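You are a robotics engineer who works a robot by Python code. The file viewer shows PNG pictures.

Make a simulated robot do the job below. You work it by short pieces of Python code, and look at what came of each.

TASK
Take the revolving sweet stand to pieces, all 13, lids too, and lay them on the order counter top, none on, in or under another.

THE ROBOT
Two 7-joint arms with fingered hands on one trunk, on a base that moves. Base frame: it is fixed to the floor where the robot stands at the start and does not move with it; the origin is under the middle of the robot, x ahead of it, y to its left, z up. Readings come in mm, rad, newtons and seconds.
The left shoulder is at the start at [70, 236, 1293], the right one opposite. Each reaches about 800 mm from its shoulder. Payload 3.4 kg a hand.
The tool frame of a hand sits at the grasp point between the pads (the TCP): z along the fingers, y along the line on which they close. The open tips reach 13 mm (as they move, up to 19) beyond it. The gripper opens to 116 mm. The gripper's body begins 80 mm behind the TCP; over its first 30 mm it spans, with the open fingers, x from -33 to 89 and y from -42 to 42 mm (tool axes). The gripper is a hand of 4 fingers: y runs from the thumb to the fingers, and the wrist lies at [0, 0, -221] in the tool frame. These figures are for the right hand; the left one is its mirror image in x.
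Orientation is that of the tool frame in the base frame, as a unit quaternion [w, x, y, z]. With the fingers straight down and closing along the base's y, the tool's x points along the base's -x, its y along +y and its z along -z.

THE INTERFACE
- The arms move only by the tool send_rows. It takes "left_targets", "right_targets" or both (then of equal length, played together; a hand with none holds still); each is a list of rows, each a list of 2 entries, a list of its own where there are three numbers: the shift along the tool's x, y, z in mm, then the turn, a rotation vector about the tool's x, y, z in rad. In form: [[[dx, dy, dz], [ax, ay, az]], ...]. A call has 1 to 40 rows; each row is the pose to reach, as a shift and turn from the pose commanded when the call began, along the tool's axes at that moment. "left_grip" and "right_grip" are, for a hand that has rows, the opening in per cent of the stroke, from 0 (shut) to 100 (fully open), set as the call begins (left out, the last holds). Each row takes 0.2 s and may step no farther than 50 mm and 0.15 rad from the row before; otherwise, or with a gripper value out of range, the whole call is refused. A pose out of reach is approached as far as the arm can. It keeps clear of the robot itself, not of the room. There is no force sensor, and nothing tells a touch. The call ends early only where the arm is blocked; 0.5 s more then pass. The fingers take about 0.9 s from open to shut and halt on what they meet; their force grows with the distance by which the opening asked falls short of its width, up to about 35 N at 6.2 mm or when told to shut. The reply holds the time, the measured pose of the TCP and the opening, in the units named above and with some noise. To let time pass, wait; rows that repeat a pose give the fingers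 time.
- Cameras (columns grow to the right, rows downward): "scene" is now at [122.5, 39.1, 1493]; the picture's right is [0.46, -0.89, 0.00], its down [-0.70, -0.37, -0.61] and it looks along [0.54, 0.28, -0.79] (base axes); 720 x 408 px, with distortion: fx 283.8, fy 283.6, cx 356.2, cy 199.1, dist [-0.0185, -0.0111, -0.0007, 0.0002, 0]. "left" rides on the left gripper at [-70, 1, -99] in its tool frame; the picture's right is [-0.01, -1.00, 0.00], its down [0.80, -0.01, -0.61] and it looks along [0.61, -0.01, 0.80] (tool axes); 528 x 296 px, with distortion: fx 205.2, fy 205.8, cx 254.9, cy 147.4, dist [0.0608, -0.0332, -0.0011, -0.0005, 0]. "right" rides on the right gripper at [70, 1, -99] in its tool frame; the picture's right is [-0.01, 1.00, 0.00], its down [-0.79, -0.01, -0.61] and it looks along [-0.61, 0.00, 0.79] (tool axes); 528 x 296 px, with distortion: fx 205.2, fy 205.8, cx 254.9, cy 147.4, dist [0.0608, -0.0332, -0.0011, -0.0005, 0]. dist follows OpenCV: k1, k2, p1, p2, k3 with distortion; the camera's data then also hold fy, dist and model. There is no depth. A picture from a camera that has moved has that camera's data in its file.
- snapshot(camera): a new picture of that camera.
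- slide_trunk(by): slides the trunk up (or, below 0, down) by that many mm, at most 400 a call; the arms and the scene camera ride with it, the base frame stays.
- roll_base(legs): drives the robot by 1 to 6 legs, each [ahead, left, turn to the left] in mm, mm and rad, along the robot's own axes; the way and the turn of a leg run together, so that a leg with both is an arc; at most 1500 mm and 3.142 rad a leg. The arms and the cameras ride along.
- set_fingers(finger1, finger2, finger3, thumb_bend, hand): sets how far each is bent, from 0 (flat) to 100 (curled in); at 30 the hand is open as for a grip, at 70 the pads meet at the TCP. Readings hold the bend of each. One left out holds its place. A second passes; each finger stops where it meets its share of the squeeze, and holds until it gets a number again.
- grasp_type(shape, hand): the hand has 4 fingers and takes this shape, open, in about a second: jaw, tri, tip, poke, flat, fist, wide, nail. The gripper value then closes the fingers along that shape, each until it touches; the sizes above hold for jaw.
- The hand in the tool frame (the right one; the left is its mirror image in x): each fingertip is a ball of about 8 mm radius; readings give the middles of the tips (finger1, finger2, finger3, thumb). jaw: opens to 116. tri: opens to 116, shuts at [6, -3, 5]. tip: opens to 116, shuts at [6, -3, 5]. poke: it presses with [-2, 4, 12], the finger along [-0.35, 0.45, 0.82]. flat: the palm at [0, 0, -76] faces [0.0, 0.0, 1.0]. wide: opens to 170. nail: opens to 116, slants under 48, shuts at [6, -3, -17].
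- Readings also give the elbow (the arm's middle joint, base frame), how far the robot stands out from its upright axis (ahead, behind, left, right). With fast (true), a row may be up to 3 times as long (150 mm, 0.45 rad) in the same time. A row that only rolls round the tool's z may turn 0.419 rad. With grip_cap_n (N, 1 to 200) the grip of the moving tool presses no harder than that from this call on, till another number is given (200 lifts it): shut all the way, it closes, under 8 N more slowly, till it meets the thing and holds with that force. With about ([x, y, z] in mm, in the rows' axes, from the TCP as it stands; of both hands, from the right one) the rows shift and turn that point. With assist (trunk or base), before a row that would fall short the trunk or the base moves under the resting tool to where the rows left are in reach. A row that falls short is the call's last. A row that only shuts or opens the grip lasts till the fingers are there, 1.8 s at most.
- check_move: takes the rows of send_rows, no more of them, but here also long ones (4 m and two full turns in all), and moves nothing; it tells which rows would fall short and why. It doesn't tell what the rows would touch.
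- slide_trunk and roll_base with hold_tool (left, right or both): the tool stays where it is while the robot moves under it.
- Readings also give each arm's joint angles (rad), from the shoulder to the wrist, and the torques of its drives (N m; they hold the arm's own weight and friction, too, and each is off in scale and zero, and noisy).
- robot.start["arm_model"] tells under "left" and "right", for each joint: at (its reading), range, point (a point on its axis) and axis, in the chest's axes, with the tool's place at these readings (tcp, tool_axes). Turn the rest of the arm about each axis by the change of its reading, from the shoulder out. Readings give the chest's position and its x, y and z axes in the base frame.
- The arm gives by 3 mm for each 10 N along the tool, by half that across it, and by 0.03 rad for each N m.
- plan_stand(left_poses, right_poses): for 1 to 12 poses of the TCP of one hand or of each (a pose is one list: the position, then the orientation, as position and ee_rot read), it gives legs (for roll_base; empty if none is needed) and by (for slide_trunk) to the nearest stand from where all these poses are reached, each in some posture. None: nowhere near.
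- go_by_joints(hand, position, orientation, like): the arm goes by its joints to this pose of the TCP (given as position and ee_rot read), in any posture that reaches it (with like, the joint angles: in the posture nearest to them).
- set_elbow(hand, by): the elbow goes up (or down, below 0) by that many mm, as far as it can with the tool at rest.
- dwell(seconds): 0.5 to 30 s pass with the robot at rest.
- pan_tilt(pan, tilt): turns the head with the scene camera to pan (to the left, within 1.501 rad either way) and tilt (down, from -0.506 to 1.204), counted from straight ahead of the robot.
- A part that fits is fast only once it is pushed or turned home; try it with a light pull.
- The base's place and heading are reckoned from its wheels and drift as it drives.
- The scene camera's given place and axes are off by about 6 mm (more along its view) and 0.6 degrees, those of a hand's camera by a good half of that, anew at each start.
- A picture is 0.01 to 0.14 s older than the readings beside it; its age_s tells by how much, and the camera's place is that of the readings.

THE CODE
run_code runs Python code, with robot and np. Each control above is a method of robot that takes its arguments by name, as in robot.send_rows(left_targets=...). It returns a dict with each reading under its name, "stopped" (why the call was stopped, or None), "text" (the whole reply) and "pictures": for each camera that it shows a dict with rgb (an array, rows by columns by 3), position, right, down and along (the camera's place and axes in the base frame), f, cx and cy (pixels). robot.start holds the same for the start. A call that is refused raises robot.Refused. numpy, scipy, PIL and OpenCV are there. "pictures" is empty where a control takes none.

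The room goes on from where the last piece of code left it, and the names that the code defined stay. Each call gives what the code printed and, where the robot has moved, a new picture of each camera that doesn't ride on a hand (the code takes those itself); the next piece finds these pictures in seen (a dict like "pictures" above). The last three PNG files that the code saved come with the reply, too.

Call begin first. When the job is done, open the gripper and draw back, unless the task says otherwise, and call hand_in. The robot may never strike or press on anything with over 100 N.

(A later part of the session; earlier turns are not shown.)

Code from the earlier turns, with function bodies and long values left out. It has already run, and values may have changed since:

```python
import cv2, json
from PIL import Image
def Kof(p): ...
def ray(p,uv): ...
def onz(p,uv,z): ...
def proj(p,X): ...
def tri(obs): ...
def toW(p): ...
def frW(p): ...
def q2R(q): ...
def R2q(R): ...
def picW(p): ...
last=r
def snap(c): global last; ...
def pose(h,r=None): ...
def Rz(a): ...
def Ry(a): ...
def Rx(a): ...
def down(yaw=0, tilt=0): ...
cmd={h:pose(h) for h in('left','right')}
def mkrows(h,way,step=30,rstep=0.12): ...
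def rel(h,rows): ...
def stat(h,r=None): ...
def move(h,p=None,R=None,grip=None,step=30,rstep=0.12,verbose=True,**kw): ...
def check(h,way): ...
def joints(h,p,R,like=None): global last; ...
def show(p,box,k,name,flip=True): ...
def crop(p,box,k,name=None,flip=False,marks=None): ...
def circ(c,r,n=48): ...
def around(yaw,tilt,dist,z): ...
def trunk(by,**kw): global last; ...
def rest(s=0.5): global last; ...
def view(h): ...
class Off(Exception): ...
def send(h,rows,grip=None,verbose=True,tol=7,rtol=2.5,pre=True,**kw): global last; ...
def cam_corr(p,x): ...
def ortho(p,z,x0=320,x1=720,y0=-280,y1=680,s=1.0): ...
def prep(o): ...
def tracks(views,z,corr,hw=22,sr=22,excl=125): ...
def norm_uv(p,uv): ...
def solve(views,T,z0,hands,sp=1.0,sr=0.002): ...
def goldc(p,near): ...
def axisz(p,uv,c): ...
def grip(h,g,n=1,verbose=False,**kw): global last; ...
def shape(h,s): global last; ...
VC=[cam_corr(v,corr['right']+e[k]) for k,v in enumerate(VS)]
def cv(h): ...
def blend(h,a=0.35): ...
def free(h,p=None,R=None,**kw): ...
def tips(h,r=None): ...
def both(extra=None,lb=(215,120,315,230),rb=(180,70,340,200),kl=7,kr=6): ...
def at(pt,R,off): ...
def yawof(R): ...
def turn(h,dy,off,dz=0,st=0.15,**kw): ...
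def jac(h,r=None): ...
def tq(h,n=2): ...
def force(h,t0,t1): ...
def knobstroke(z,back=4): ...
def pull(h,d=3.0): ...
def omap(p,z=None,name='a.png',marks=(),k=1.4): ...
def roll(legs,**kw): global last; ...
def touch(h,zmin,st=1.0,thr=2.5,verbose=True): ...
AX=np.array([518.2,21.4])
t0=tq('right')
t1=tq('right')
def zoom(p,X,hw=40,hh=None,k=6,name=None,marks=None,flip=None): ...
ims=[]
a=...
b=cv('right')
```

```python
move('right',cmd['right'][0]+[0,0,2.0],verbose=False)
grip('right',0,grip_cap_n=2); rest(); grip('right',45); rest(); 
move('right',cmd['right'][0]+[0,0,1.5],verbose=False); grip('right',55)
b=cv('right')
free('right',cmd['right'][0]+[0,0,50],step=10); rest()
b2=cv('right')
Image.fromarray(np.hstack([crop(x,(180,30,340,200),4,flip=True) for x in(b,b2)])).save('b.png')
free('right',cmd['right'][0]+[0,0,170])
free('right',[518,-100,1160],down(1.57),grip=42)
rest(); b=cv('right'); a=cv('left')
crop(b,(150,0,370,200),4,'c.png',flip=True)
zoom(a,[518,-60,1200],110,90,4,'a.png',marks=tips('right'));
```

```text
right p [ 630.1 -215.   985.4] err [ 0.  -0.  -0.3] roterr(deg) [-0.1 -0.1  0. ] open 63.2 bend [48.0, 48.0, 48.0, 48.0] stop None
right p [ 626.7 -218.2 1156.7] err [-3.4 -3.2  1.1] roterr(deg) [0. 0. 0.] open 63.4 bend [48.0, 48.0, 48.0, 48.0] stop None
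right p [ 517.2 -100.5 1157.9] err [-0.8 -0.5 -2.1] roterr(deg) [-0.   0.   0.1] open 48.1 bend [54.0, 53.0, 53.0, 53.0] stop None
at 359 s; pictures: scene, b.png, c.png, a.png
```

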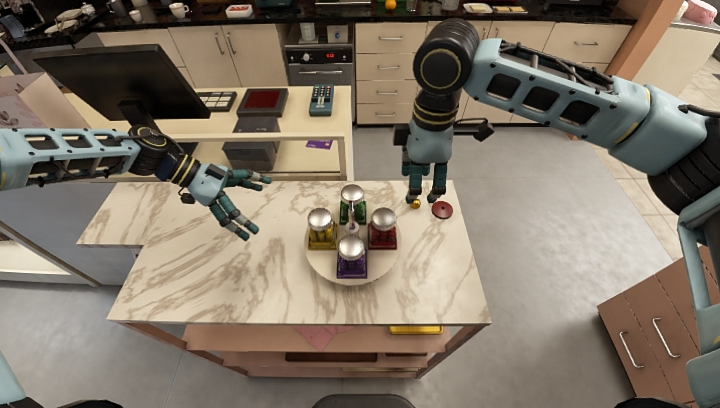

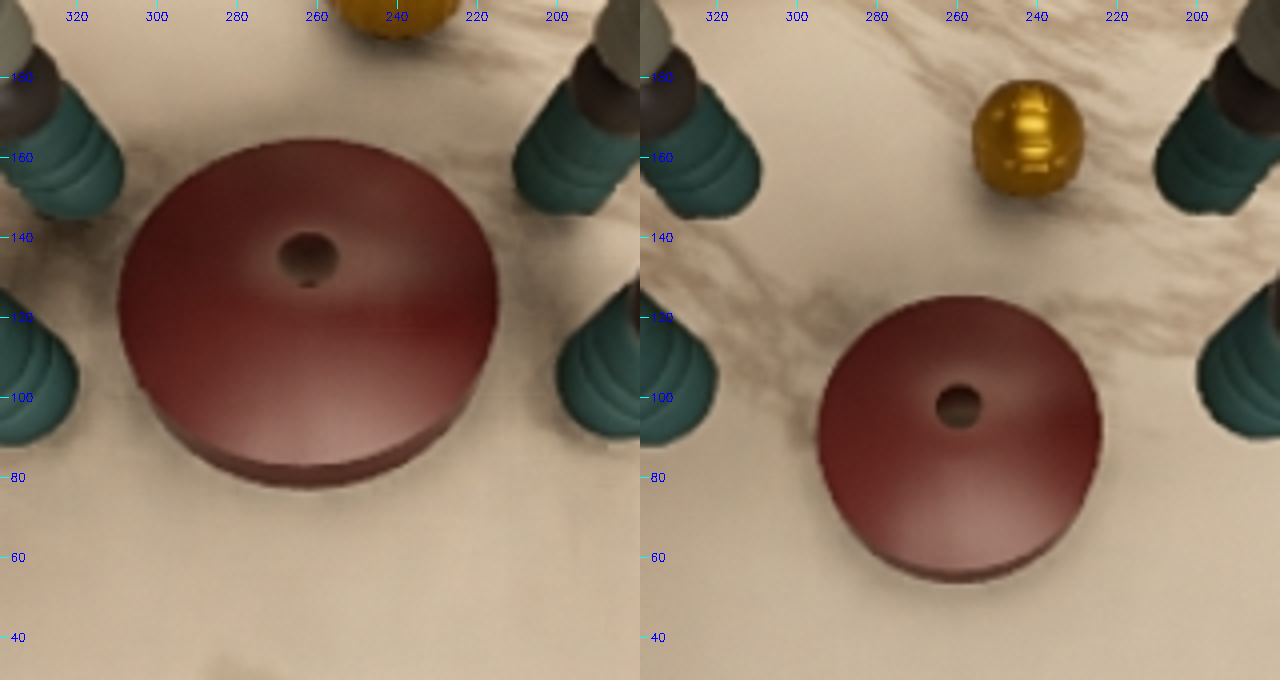

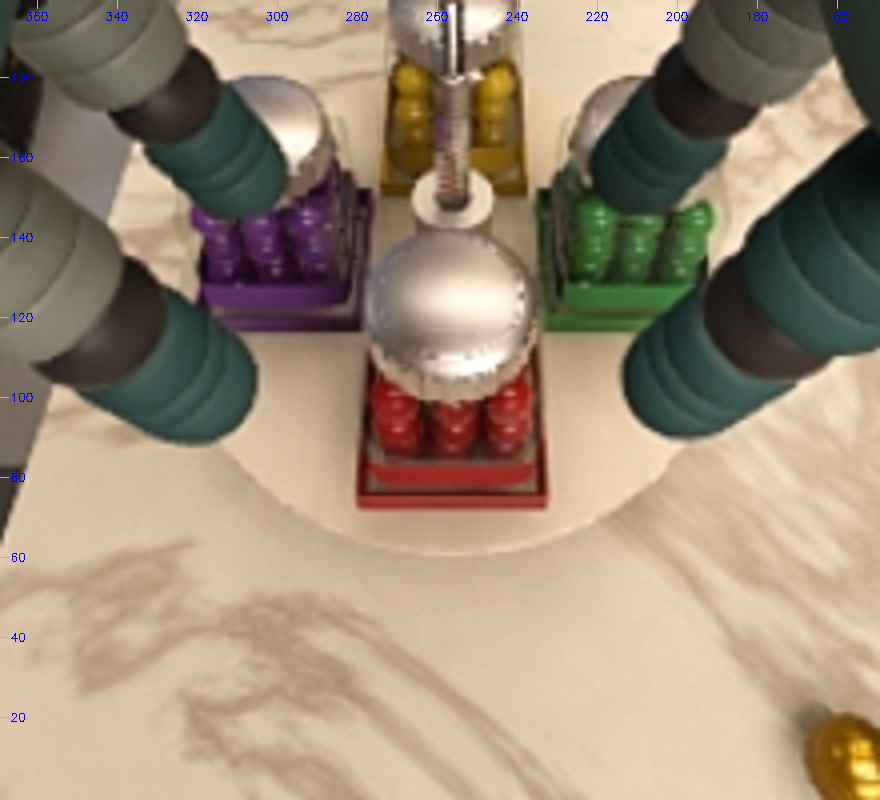

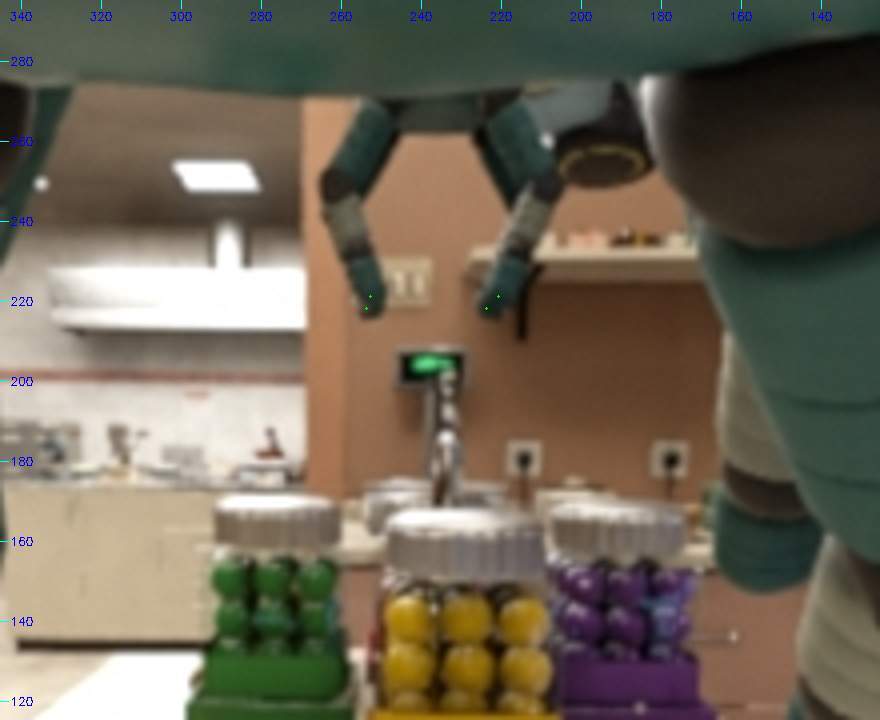

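```python
for n,uv in[('red lid near top',(227.5,139.5)),('near bot',(227.5,127.3))]: print(n,axisz(VC[2],uv,np.array([517,-72.5])))
for uv in[(248.7,135),(206.5,135)]: print(axisz(VC[2],uv,np.array([517,-46.7])))
for uv in[(291,140.5),(291,131.5),(259,135),(275,143.8)]: print('purple',axisz(VC[2],uv,np.array([449.3,19.9])))
LID={'red':np.array([517.5,-46.7]),'purple':np.array([449.8,20.7]),'green':np.array([586.2,20.5]),'yellow':np.array([518.8,89.4])}
free('right',[*LID['red'],1125],down(1.57),grip=62)
rest(); b=cv('right')
zoom(b,[*LID['red'],1040],70,70,7,'a.png',marks=np.vstack([circ([*LID['red'],1052],26,24),circ([*LID['red'],1038],26,24)]));
```

```text
red lid near top (np.float64(1057.0), 3.8)
near bot (np.float64(1042.8), 3.9)
(np.float64(1050.0), 27.4)
(np.float64(1050.3), 25.9)
purple (np.float64(1054.6), 24.6)
purple (np.float64(1040.4), 24.7)
purple (np.float64(1045.3), 26.3)
purple (np.float64(1059.5), 0.7)
right p [ 518.6  -45.7 1125.4] err [1.1 1.  0.4] roterr(deg) [-0.2 -0.3 -0.3] open 71.5 bend [46.0, 45.0, 45.0, 45.0] stop None
at 361 s; pictures: scene, a.png
```

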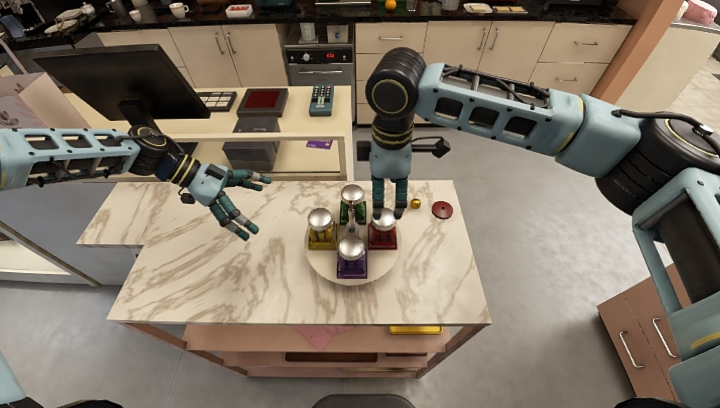

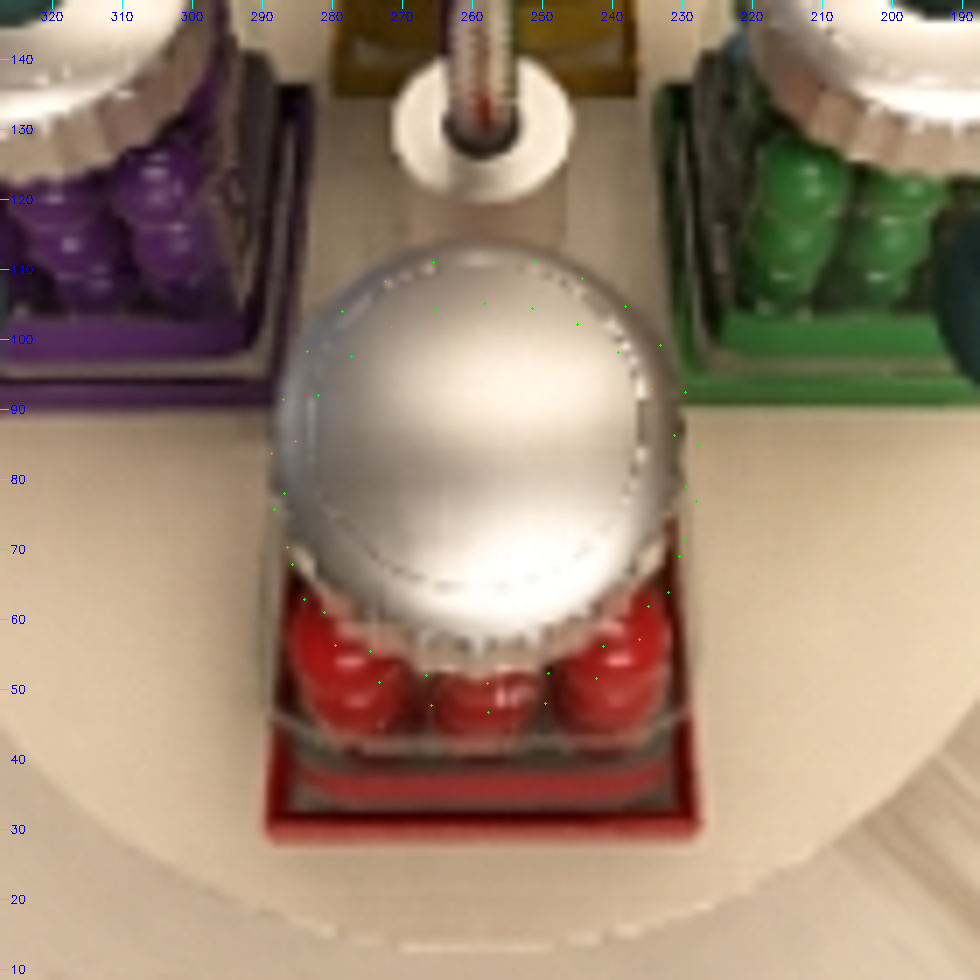

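```python
def fitc(p,uvs,z):
    P=np.array([onz(p,uv,z)[:2] for uv in uvs]); A=np.c_[2*P,np.ones(len(P))]; s=np.linalg.lstsq(A,(P**2).sum(1),rcond=None)[0]
    return s[:2],np.sqrt(s[2]+s[:2]@s[:2])
c,r_=fitc(b,[(258.5,114),(258.5,56.5),(288.3,85),(229.8,85)],1055); print(c,r_)
print('socket',[onz(b,uv,984.5) for uv in[(289.3,30.5),(227,30.5)]],'sleeve',fitc(b,[(271.3,130),(245.5,130),(258.5,120)],1021))
LID['red']=c
ZL=1053.5
free('right',[*c,1075],down(1.57))
free('right',[*c,ZL],down(1.57),step=8)
t0=tq('right')
grip('right',0,verbose=True,grip_cap_n=20)
t1=tq('right'); print(force('right',t0,t1),last['right_fingertips'])
b=cv('right'); a=cv('left')
crop(b,(160,40,360,220),4,'b.png',flip=True)
zoom(a,[*c,1060],70,60,6,'a.png',marks=tips('right'));
```

```text
[516.8 -44.8] 24.667353992212817
socket [array([485.1, -75.7, 984.5]), array([548.3, -76.8, 984.5])] sleeve (array([517.6,  20.9]), np.float64(15.249595994234532))
right p [ 517.1  -43.3 1076.2] err [0.2 1.5 1.2] roterr(deg) [-0.  -0.3 -0.3] open 71.5 bend [46.0, 45.0, 45.0, 45.0] stop None
right p [ 518.2  -44.9 1053. ] err [ 1.4 -0.1 -0.5] roterr(deg) [0.1 0.1 0.1] open 71.5 bend [46.0, 45.0, 45.0, 45.0] stop None
0 32.2 [58.0, 59.0, 61.0, 59.0] [[19.0, 25.2, 4.0], [-19.9, 23.6, 4.3], [-19.8, -21.9, 4.2], [19.4, -22.8, 4.1]]
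[-0.   0.4  1.4] [[19.0, 25.2, 4.0], [-20.1, 23.0, 3.8], [-19.8, -21.9, 4.2], [18.7, -22.7, 4.4]]
at 367 s; pictures: scene, b.png, a.png
```

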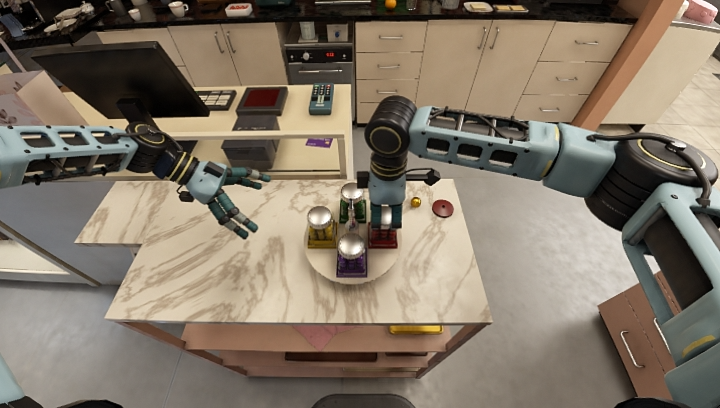

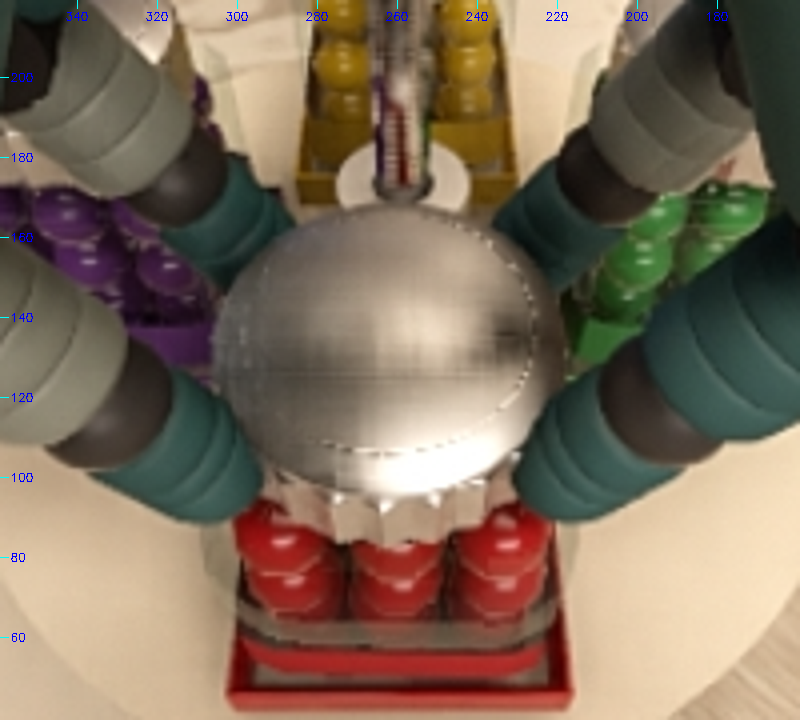

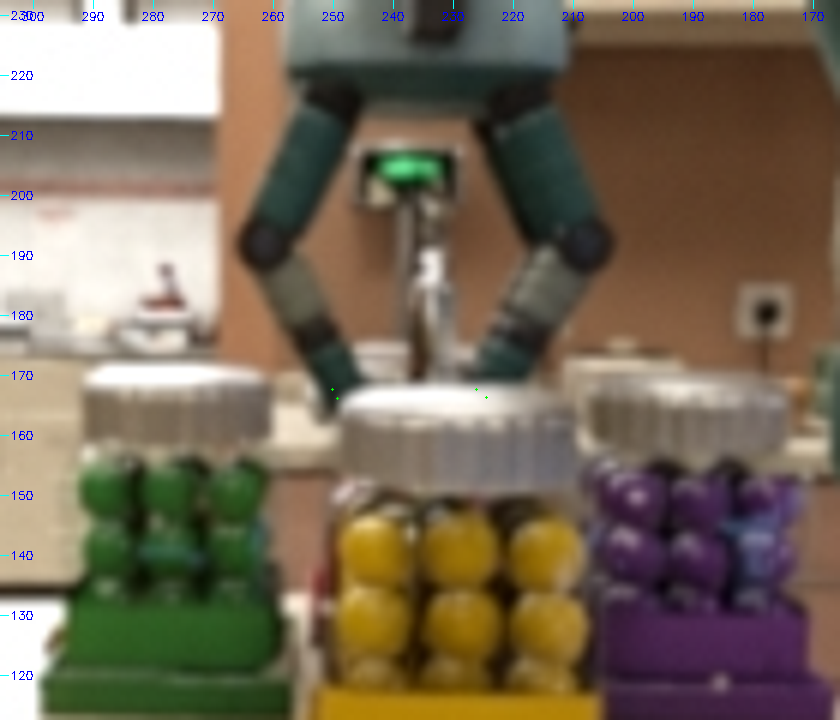

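```python
Z3=[0,0,0]
grip('right',0,grip_cap_n=28)
ims=[]
for i in range(3):
    turn('right',0.28,Z3,dz=0.1,st=0.07,verbose=False)
    t1=tq('right',1); print(force('right',t0,t1),'t7',round(t1[6]-t0[6],2),last['right_fingertips']); 
    ims.append(crop(cv('right'),(180,20,340,190),3,flip=True))
stat('right')
Image.fromarray(np.hstack(ims)).save('b.png')
a=cv('left'); zoom(a,[*c,1040],70,60,6,'a.png');
```

```text
[-3.3  0.   1.7] t7 -0.11 [[19.0, 25.2, 4.0], [-19.4, 21.3, 4.1], [-19.4, -19.0, 4.7], [20.3, -22.1, 3.8]]
[-2.   1.6  2.3] t7 -0.03 [[19.0, 25.2, 4.0], [-19.4, 21.3, 4.1], [-19.4, -19.0, 4.7], [20.3, -22.1, 3.8]]
[-0.3  1.3  2.5] t7 0.01 [[19.0, 25.2, 4.0], [-19.4, 21.3, 4.1], [-18.9, -20.1, 3.4], [20.1, -23.3, 3.8]]
right p [ 518.3  -42.5 1053.4] err [ 1.   2.3 -0.2] roterr(deg) [ 0.   0.1 -0.1] open 31.4 bend [58.0, 61.0, 62.0, 59.0] stop None
at 374 s; pictures: scene, b.png, a.png
```

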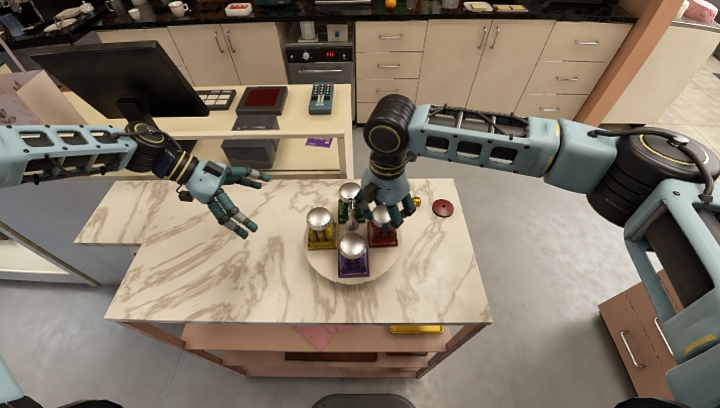

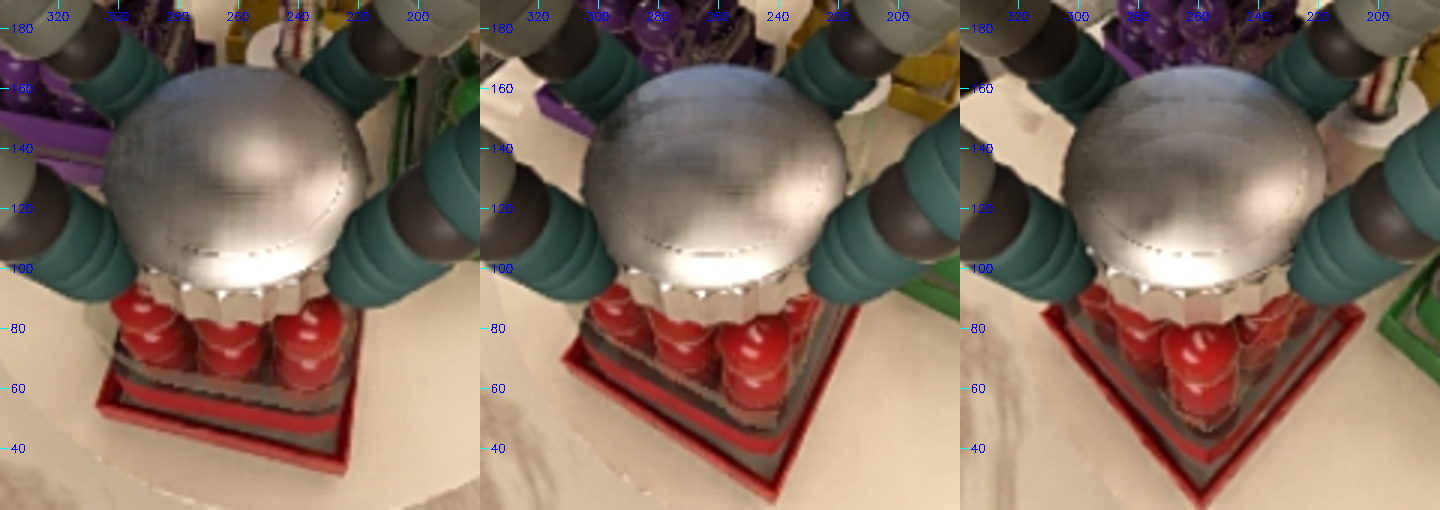

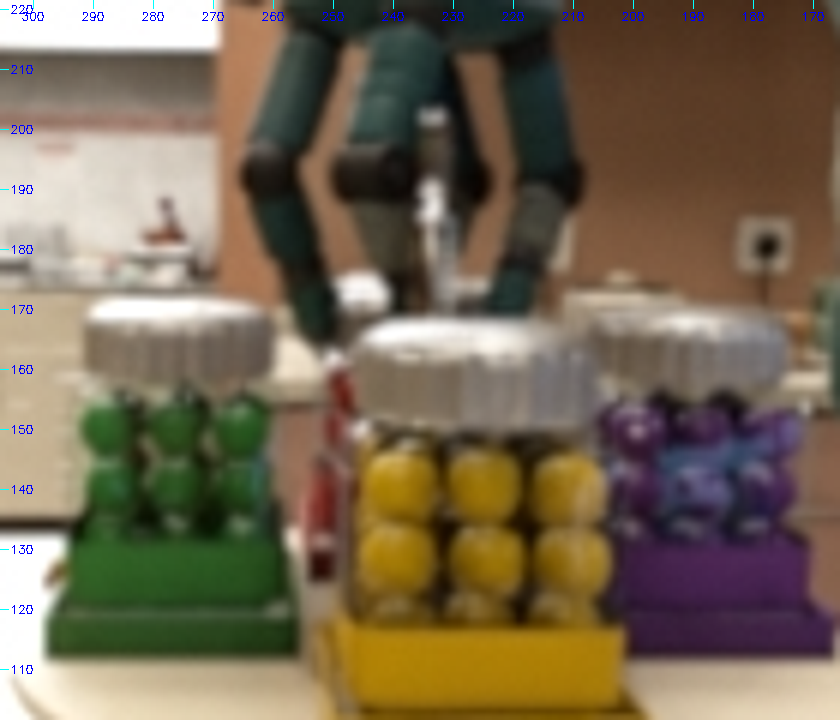

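```python
def lifttest(h,d=5):
    rest(); b0=cv(h); t0=tq(h,1)
    move(h,cmd[h][0]+[0,0,d],step=2,verbose=False); t1=tq(h,2); b1=cv(h)
    g=lambda p:cv2.cvtColor(p['rgb'],cv2.COLOR_RGB2GRAY).astype('f4')
    # sweets just under the lid's near edge
    t=b0['rgb'][58:80,235:285].astype('f4'); s=b1['rgb'][46:88,229:291].astype('f4')
    m=cv2.matchTemplate(s,t,cv2.TM_CCOEFF_NORMED); _,mx,_,(x,y)=cv2.minMaxLoc(m)
    dy=y-12+(.5*(m[y-1,x]-m[y+1,x])/(m[y-1,x]-2*mx+m[y+1,x]) if 0<y<m.shape[0]-1 else 0)
    print('lift: F',force(h,t0,t1),'sweets shift',x-6,round(float(dy),1),'ncc',round(mx,2))
    Image.fromarray(np.hstack([crop(q,(180,0,340,190),4,flip=True) for q in(b0,b1)])).save('b.png')
    return dy
lifttest('right')
```

```text
lift: F [ 0.8 -0.9  0.4] sweets shift 0 0.3 ncc 0.96
at 377 s; pictures: scene, b.png
```

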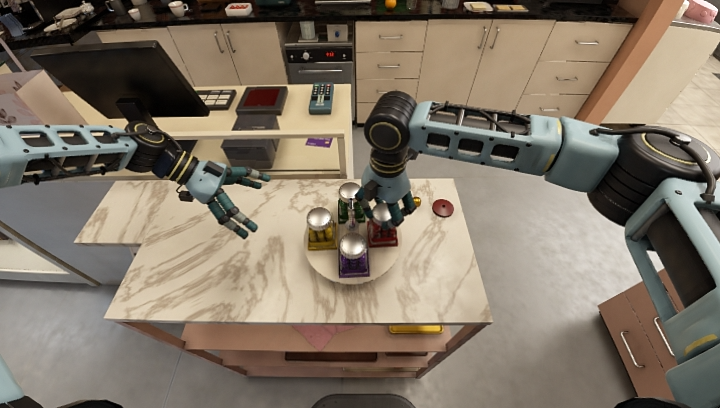

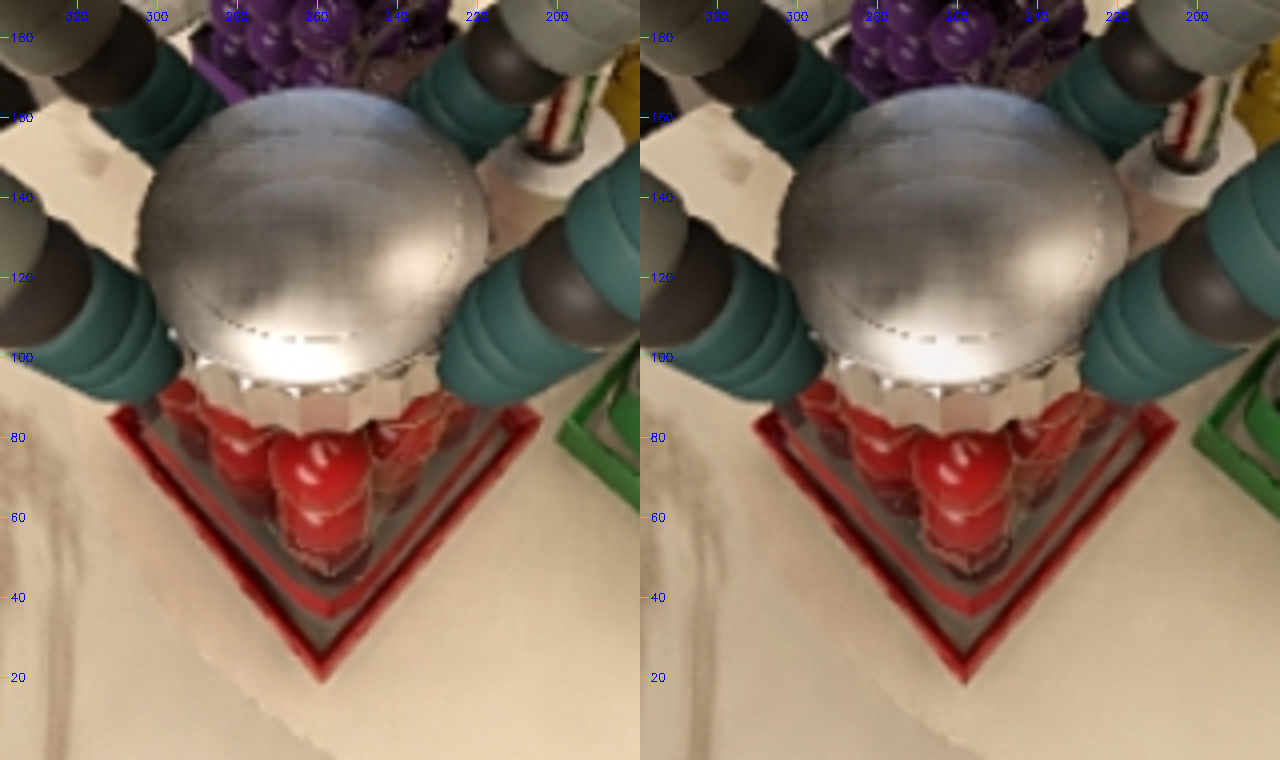

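```python
def lidstroke(h,c,z,yc,half=0.88,back=5,cap=24):
    if back: move(h,cmd[h][0]-[0,0,back],step=2,verbose=False)
    grip(h,58); rest(); blend(h)
    move(h,[*c,z],down(yc-half),verbose=False,rstep=0.14); blend(h)
    move(h,[*c,z],down(yc-half),verbose=False)
    t0=tq(h,1); grip(h,0,grip_cap_n=cap); t1=tq(h,1); F0=force(h,t0,t1)
    turn(h,2*half,Z3,dz=0.8,st=0.12,verbose=False)
    t1=tq(h,1); print('load',F0,force(h,t0,t1),[t[1] for t in last[h+'_fingertips']])
    return lifttest(h)
z=ZL+0.3
for k in range(2):
    dy=lidstroke('right',c,z,1.57); z+=0.7
    if dy<-1: print('free?'); break
a=cv('left'); zoom(a,[*c,1040],70,60,6,'a.png');
```

```text
load [-1.2 -0.6  1.8] [-1.9  3.8 -1. ] [16.9, 20.8, -26.6, -22.5]
lift: F [ 0.9 -0.   5. ] sweets shift 0 -0.6 ncc 0.93
load [-0.4  0.2  2.3] [0.4 3.8 1. ] [16.8, 22.2, -26.3, -21.5]
lift: F [ 0.3 -0.3  1.9] sweets shift 0 -0.1 ncc 0.97
at 410 s; pictures: scene, b.png, a.png
```

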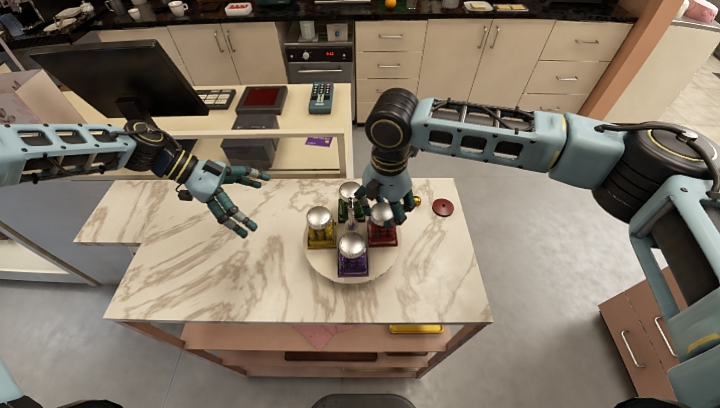

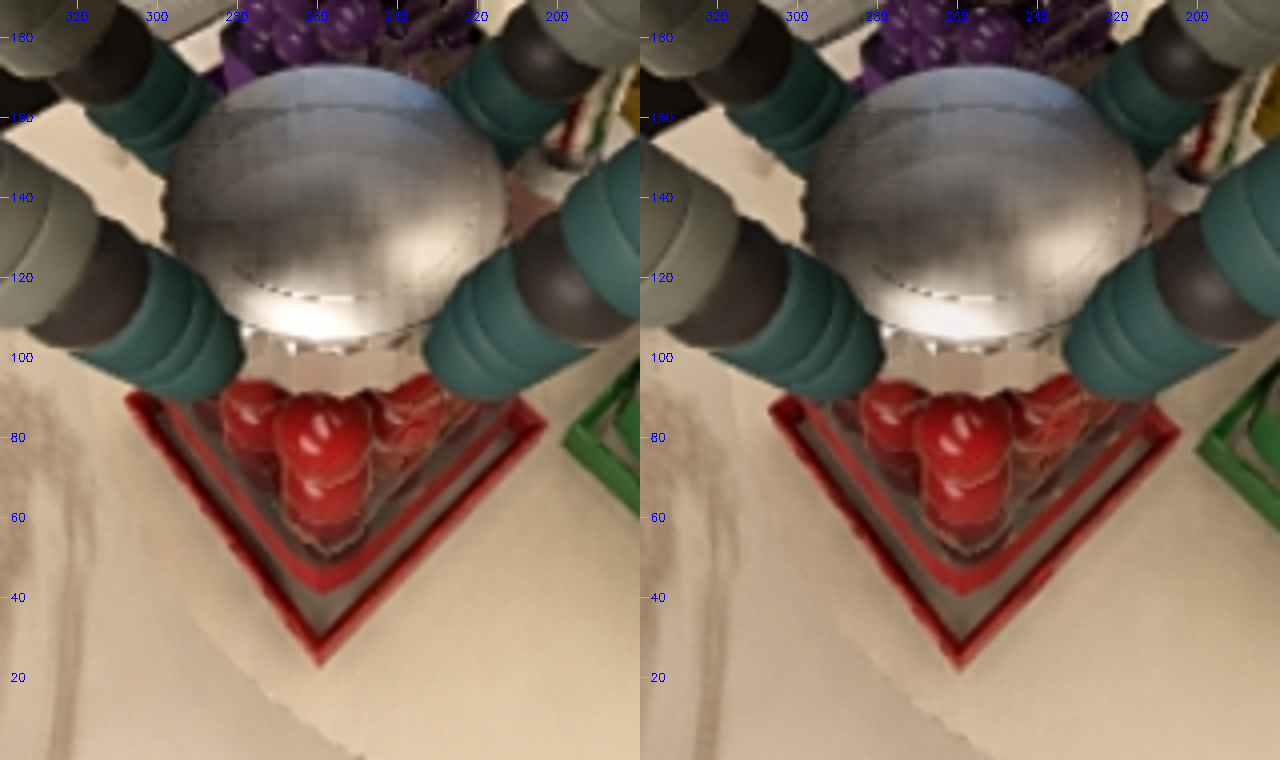

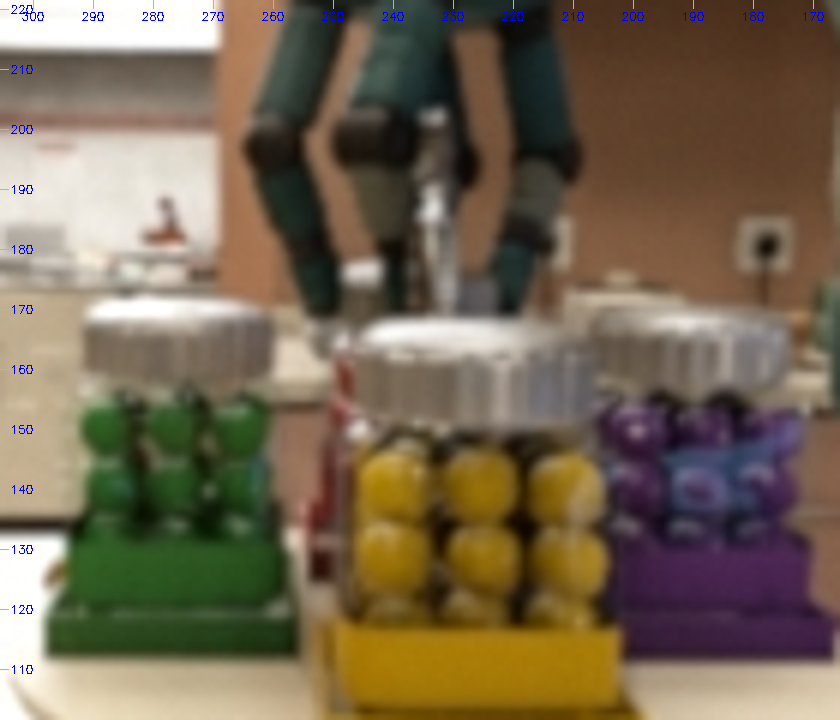

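```python
def tipc(h):
    P=np.array(last[h+'_fingertips'])[:,:2].copy(); P[:,0]=np.sign(P[:,0])*19
    s=np.linalg.lstsq(np.c_[2*P,np.ones(4)],(P**2).sum(1),rcond=None)[0]
    return np.array([s[0],s[1],0]),np.sqrt(s[2]+s[:2]@s[:2])
def lidstroke(h,z,yc,half=0.88,back=5,cap=22,c=None):
    if c is None:
        if back: move(h,cmd[h][0]-[0,0,back],step=2,verbose=False)
        o,_=tipc(h); c=(cmd[h][0]+cmd[h][1]@o)[:2]
        grip(h,58); rest()
    move(h,[*c,z],down(yc-half),verbose=False,rstep=0.14)
    t0=tq(h,1); grip(h,0,grip_cap_n=cap); t1=tq(h,1); F0=force(h,t0,t1)
    o,rr=tipc(h)
    turn(h,2*half,o,dz=0.8,st=0.12,verbose=False)
    t1=tq(h,1); print('c',c,'off',o,round(rr,1),'load',F0,force(h,t0,t1),[t[1] for t in last[h+'_fingertips']],pose(h)[0])
    return lifttest(h)
z=ZL+2.5
for k in range(2):
    dy=lidstroke('right',z,1.57); z+=0.7
    if dy<-1.3: print('free?'); break
a=cv('left'); zoom(a,[*c,1040],70,60,6,'a.png');
```

```text
c [516.  -41.7] off [-1.  -4.9  0. ] 29.3 load [-0.2  0.  -0.7] [-0.   0.9  0.6] [16.8, 18.1, -27.9, -25.5] [ 516.2  -48.5 1057.2]
lift: F [ 0.2 -0.5 -0.2] sweets shift 0 0.6 ncc 0.94
c [520.  -44.9] off [1.3 0.2 0. ] 29.8 load [0.2 0.1 2.7] [-1.4  1.4 -1. ] [24.4, 20.3, -21.9, -20.6] [ 517.3  -44.7 1058. ]
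lift: F [ 1.3 -0.9  3.6] sweets shift 0 0.0 ncc 0.99
at 444 s; pictures: scene, b.png, a.png
```

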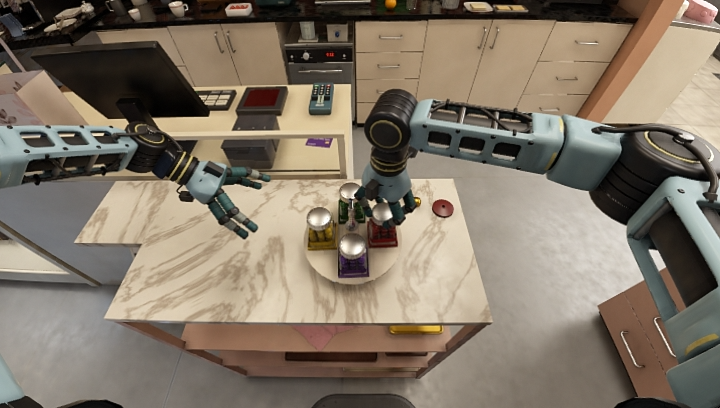

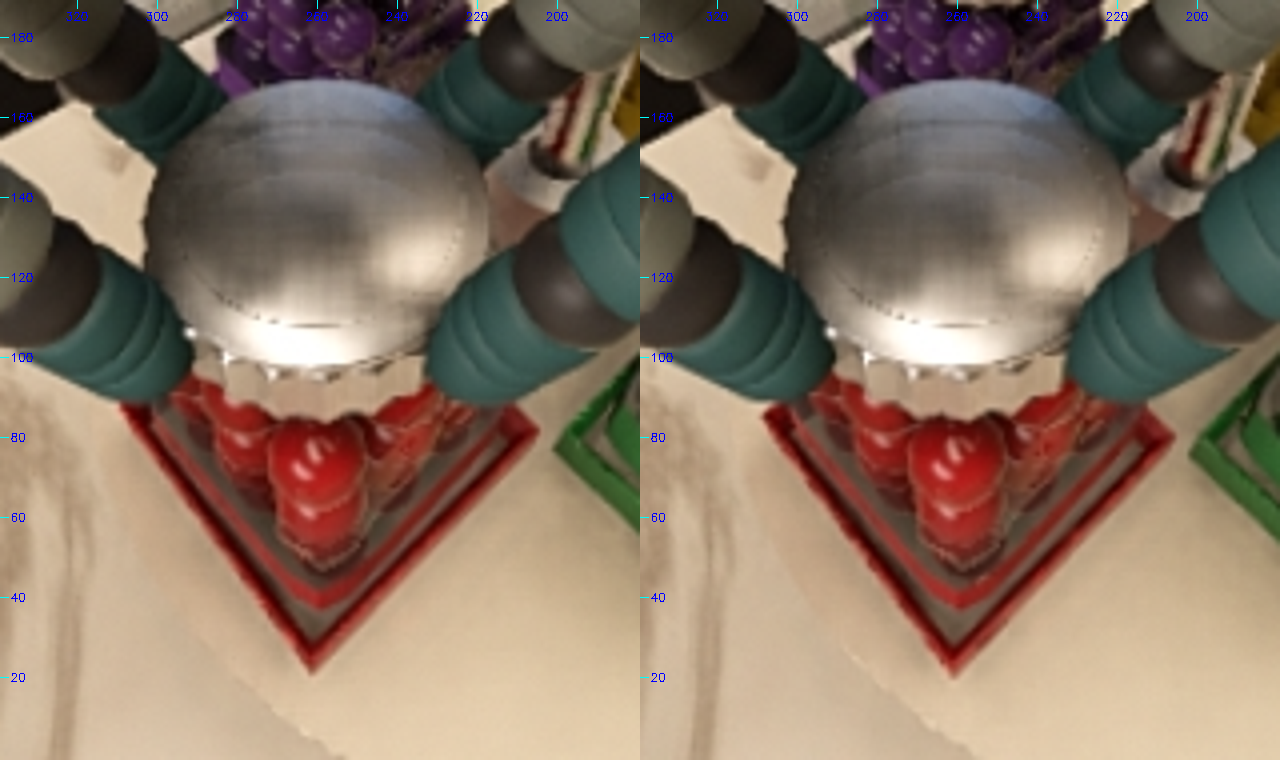

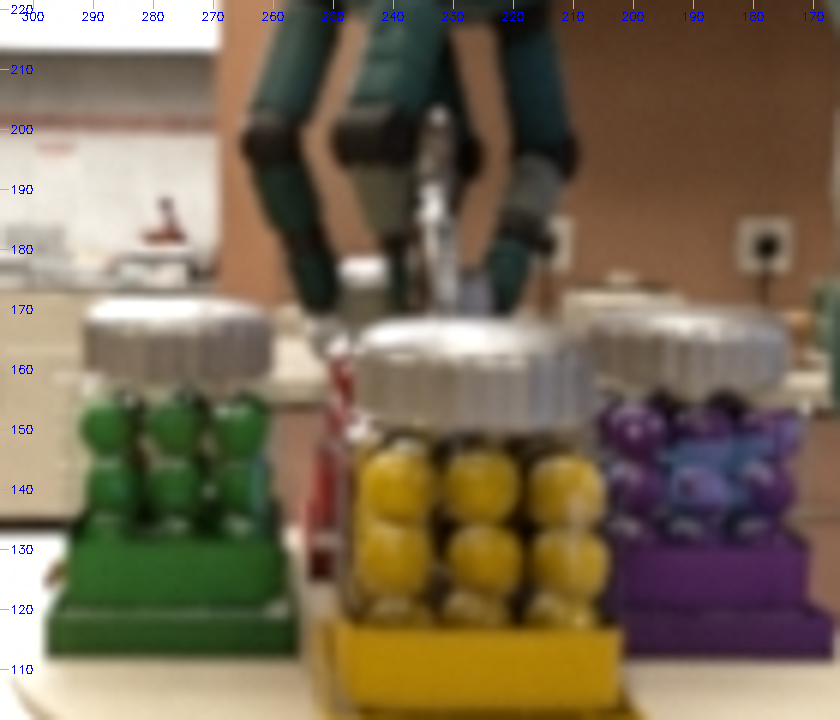

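```python
for k in range(3):
    dy=lidstroke('right',z,1.57); z+=0.8
    if dy<-1.3: print('free?'); break
a=cv('left'); zoom(a,[*c,1040],70,60,6,'a.png'); print(z)
```

```text
c [518.8 -45.6] off [-0.3  0.1  0. ] 30.1 load [-0.2  0.2  1.8] [-0.9  0.5  1.6] [23.7, 23.2, -23.9, -22.4] [ 519.4  -45.8 1059.1]
lift: F [1.3 0.1 1. ] sweets shift 0 -0.0 ncc 0.98
c [518.9 -45.6] off [-0.1  0.5  0. ] 30.1 load [-0.1 -0.2  1.1] [0.8 0.3 0.1] [23.3, 24.2, -22.5, -23.2] [ 519.   -44.7 1059.3]
lift: F [ 0.3 -0.1 -0.3] sweets shift 1 -1.6 ncc 0.93
free?
1059.0
at 477 s; pictures: scene, b.png, a.png
```

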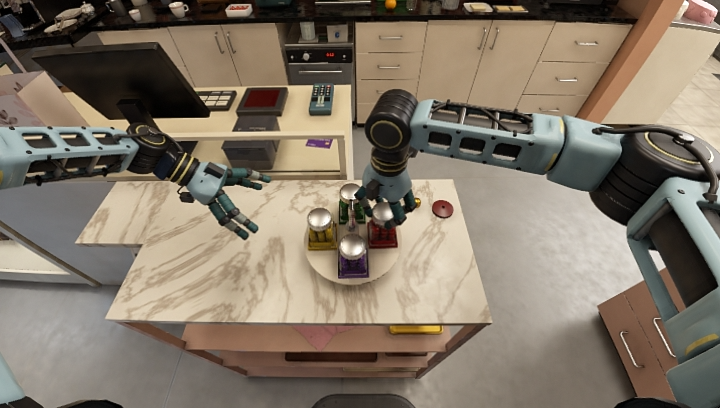

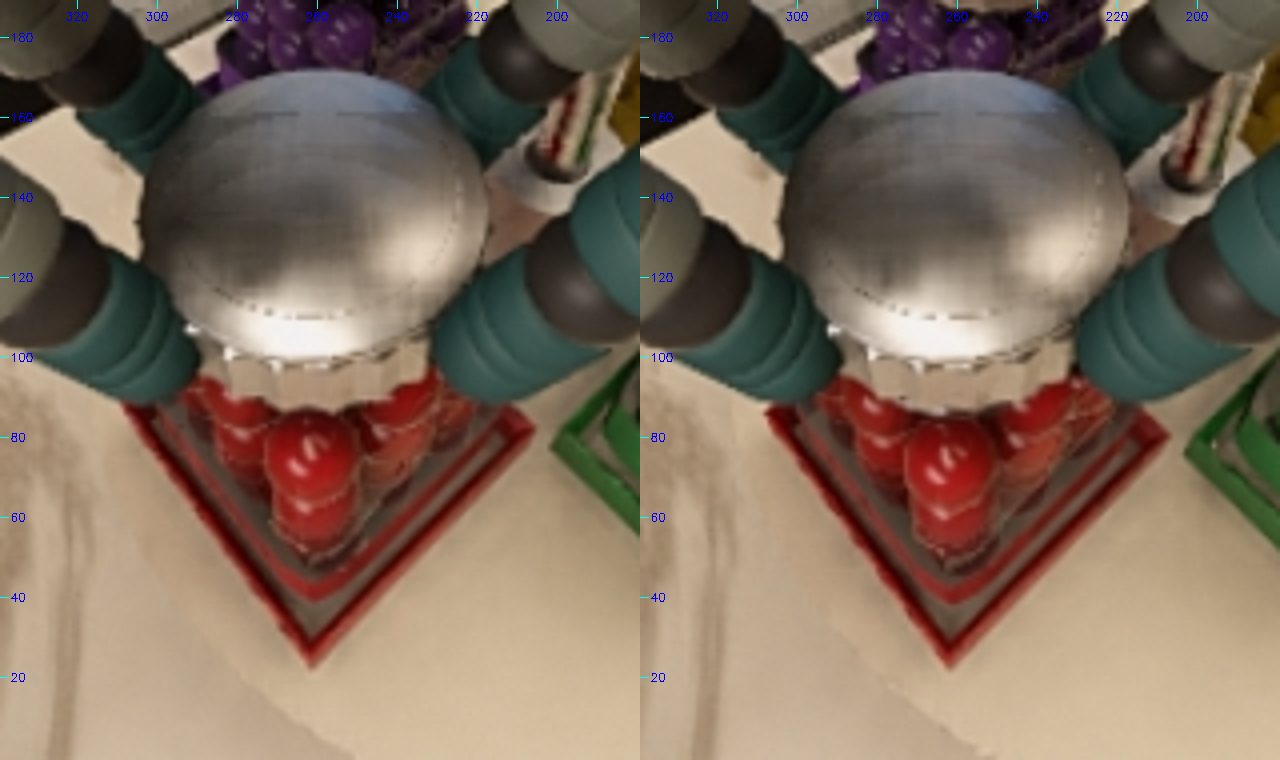

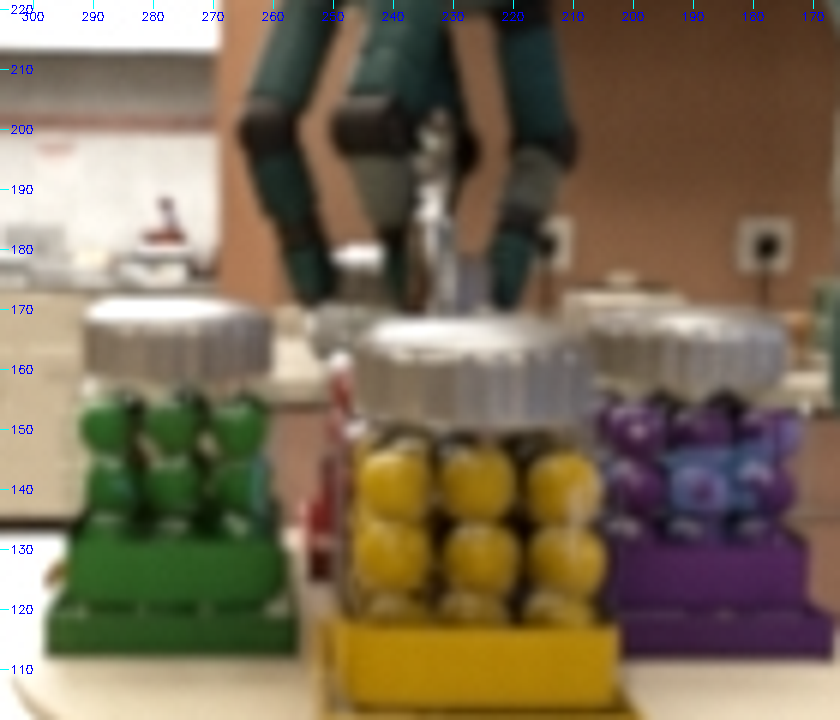

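```python
dy=lifttest('right',4)
if dy<-1:
    move('right',cmd['right'][0]+[0,0,12],step=3); rest()
    b=cv('right'); crop(b,(180,0,340,190),4,'a.png',flip=True)
```

```text
lift: F [-0.1  0.3  0.6] sweets shift 0 -2.2 ncc 0.94
right p [ 519.6  -45.1 1081.7] err [ 0.6 -0.1  1.7] roterr(deg) [-0.2 -0.3  0.2] open 32.9 bend [60.0, 59.0, 61.0, 58.0] stop None
at 482 s; pictures: scene, b.png, a.png
```

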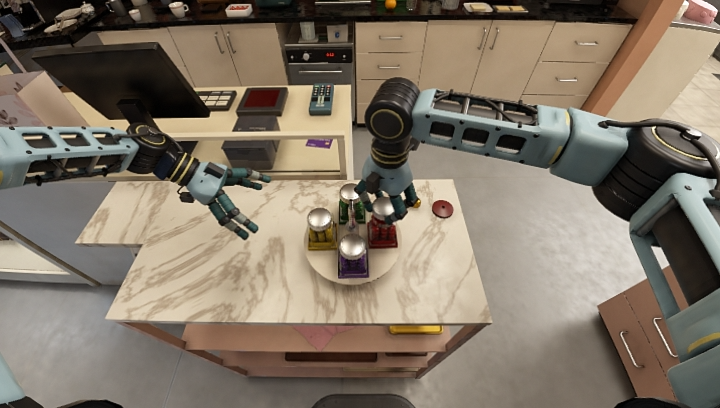

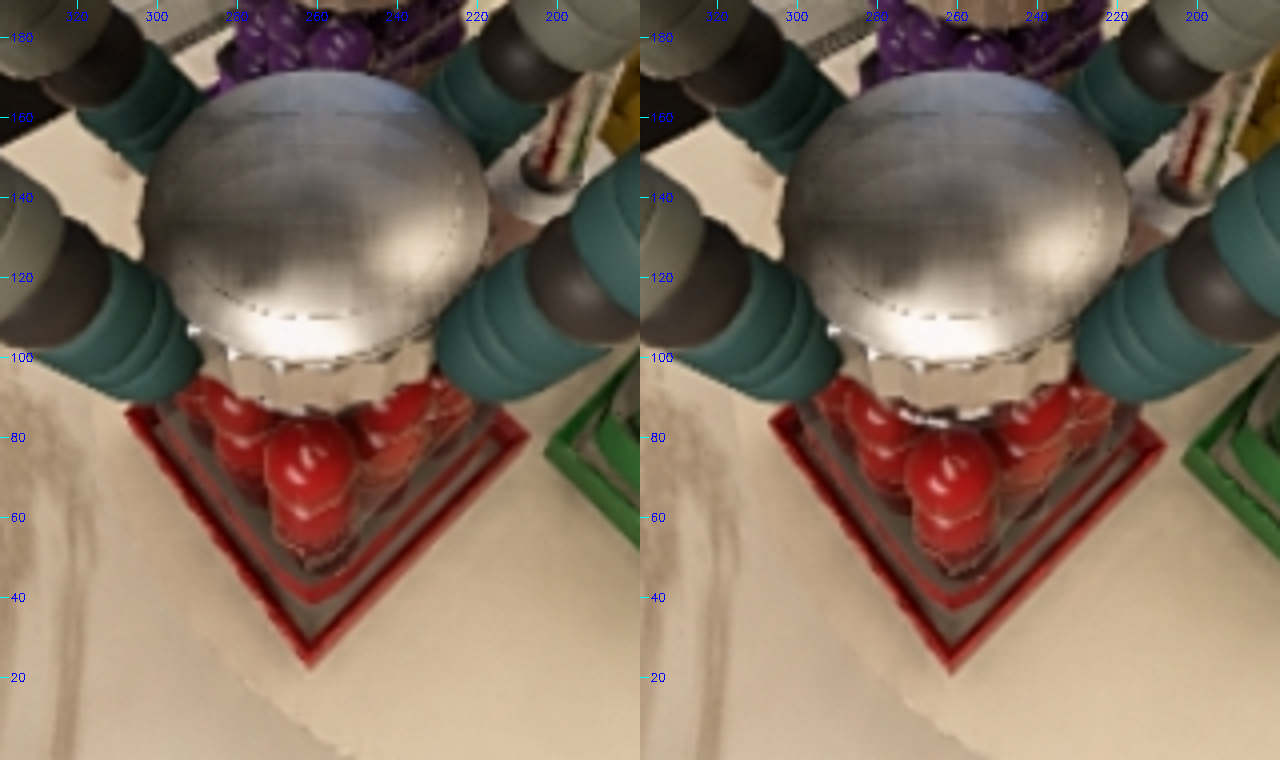

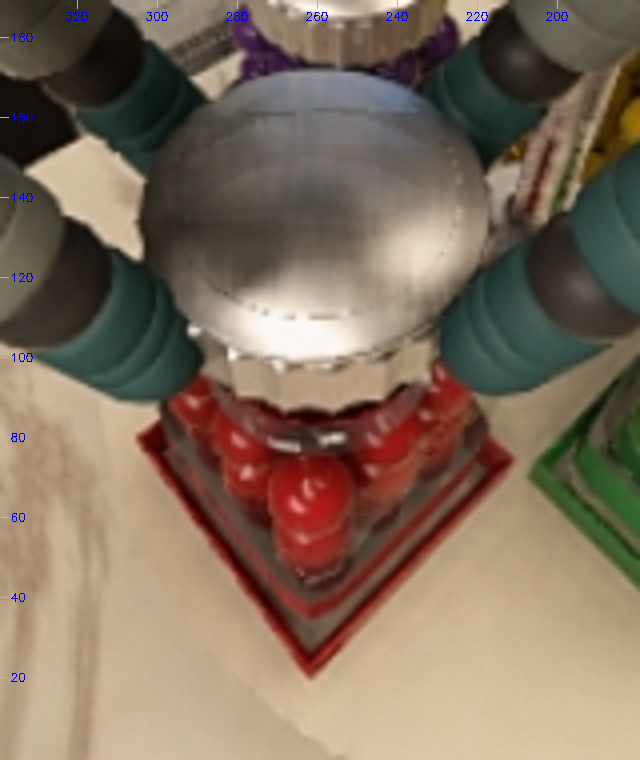

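```python
def laydown(h,xy,R,zhigh,zstart,zmin,open_=55,off=Z3,up=60):
    free(h,at([*xy,zhigh],R,off),R,verbose=False)
    free(h,at([*xy,zstart+25],R,off),R,verbose=False)
    free(h,at([*xy,zstart],R,off),R,step=8,verbose=False)
    ok=touch(h,zmin)
    if not ok: raise Off('no touch')
    move(h,cmd[h][0]+[0,0,1.6],verbose=False)
    grip(h,0,grip_cap_n=2); rest(); grip(h,open_-10); rest()
    move(h,cmd[h][0]+[0,0,1.5],verbose=False); grip(h,open_)
    b=cv(h)
    free(h,cmd[h][0]+[0,0,up],step=10); rest(); b2=cv(h)
    Image.fromarray(np.hstack([crop(x,(170,10,350,200),3,flip=True) for x in(b,b2)])).save('b.png')
free('right',cmd['right'][0]+[0,0,50])
free('right',[480,-150,1130],down(1.57))
laydown('right',[398,-212],down(1.57),1100,939,929)
free('right',cmd['right'][0]+[0,0,150])
free('right',[*LID['purple'],1130],down(0),grip=60)
rest(); b=cv('right')
zoom(b,[*LID['purple'],1040],60,60,7,'a.png',marks=np.vstack([circ([*LID['purple'],1055],24.7,24)]));
```

```text
right p [ 518.4  -44.9 1130.9] err [-0.6 -0.   0.9] roterr(deg) [-0.1 -0.3  0.2] open 32.8 bend [60.0, 59.0, 61.0, 58.0] stop None
right p [ 479.8 -149.6 1131. ] err [-0.2  0.4  1. ] roterr(deg) [ 0.1 -0.1  0. ] open 32.8 bend [60.0, 59.0, 61.0, 58.0] stop None
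[(938.0, 935.6, 0.2), (937.0, 935.7, 0.1), (936.0, 935.3, 0.8), (935.0, 934.9, 0.1), (934.0, 933.9, -0.0), (933.0, 933.2, -1.0), (932.0, 933.1, -5.1)]
right p [ 400.7 -213.   995.8] err [ 3.  -0.7  0.7] roterr(deg) [ 0.1  0.3 -0.4] open 63.1 bend [48.0, 48.0, 48.0, 48.0] stop None
right p [ 399.9 -210.8 1145.1] err [ 1.2  1.7 -0.2] roterr(deg) [-0.   0.1 -0.3] open 63.2 bend [48.0, 48.0, 48.0, 48.0] stop None
right p [ 450.9   21.  1129.9] err [ 1.1  0.3 -0.1] roterr(deg) [-0.2  0.1  0.1] open 69.1 bend [46.0, 46.0, 46.0, 47.0] stop None
at 514 s; pictures: scene, b.png, a.png
```

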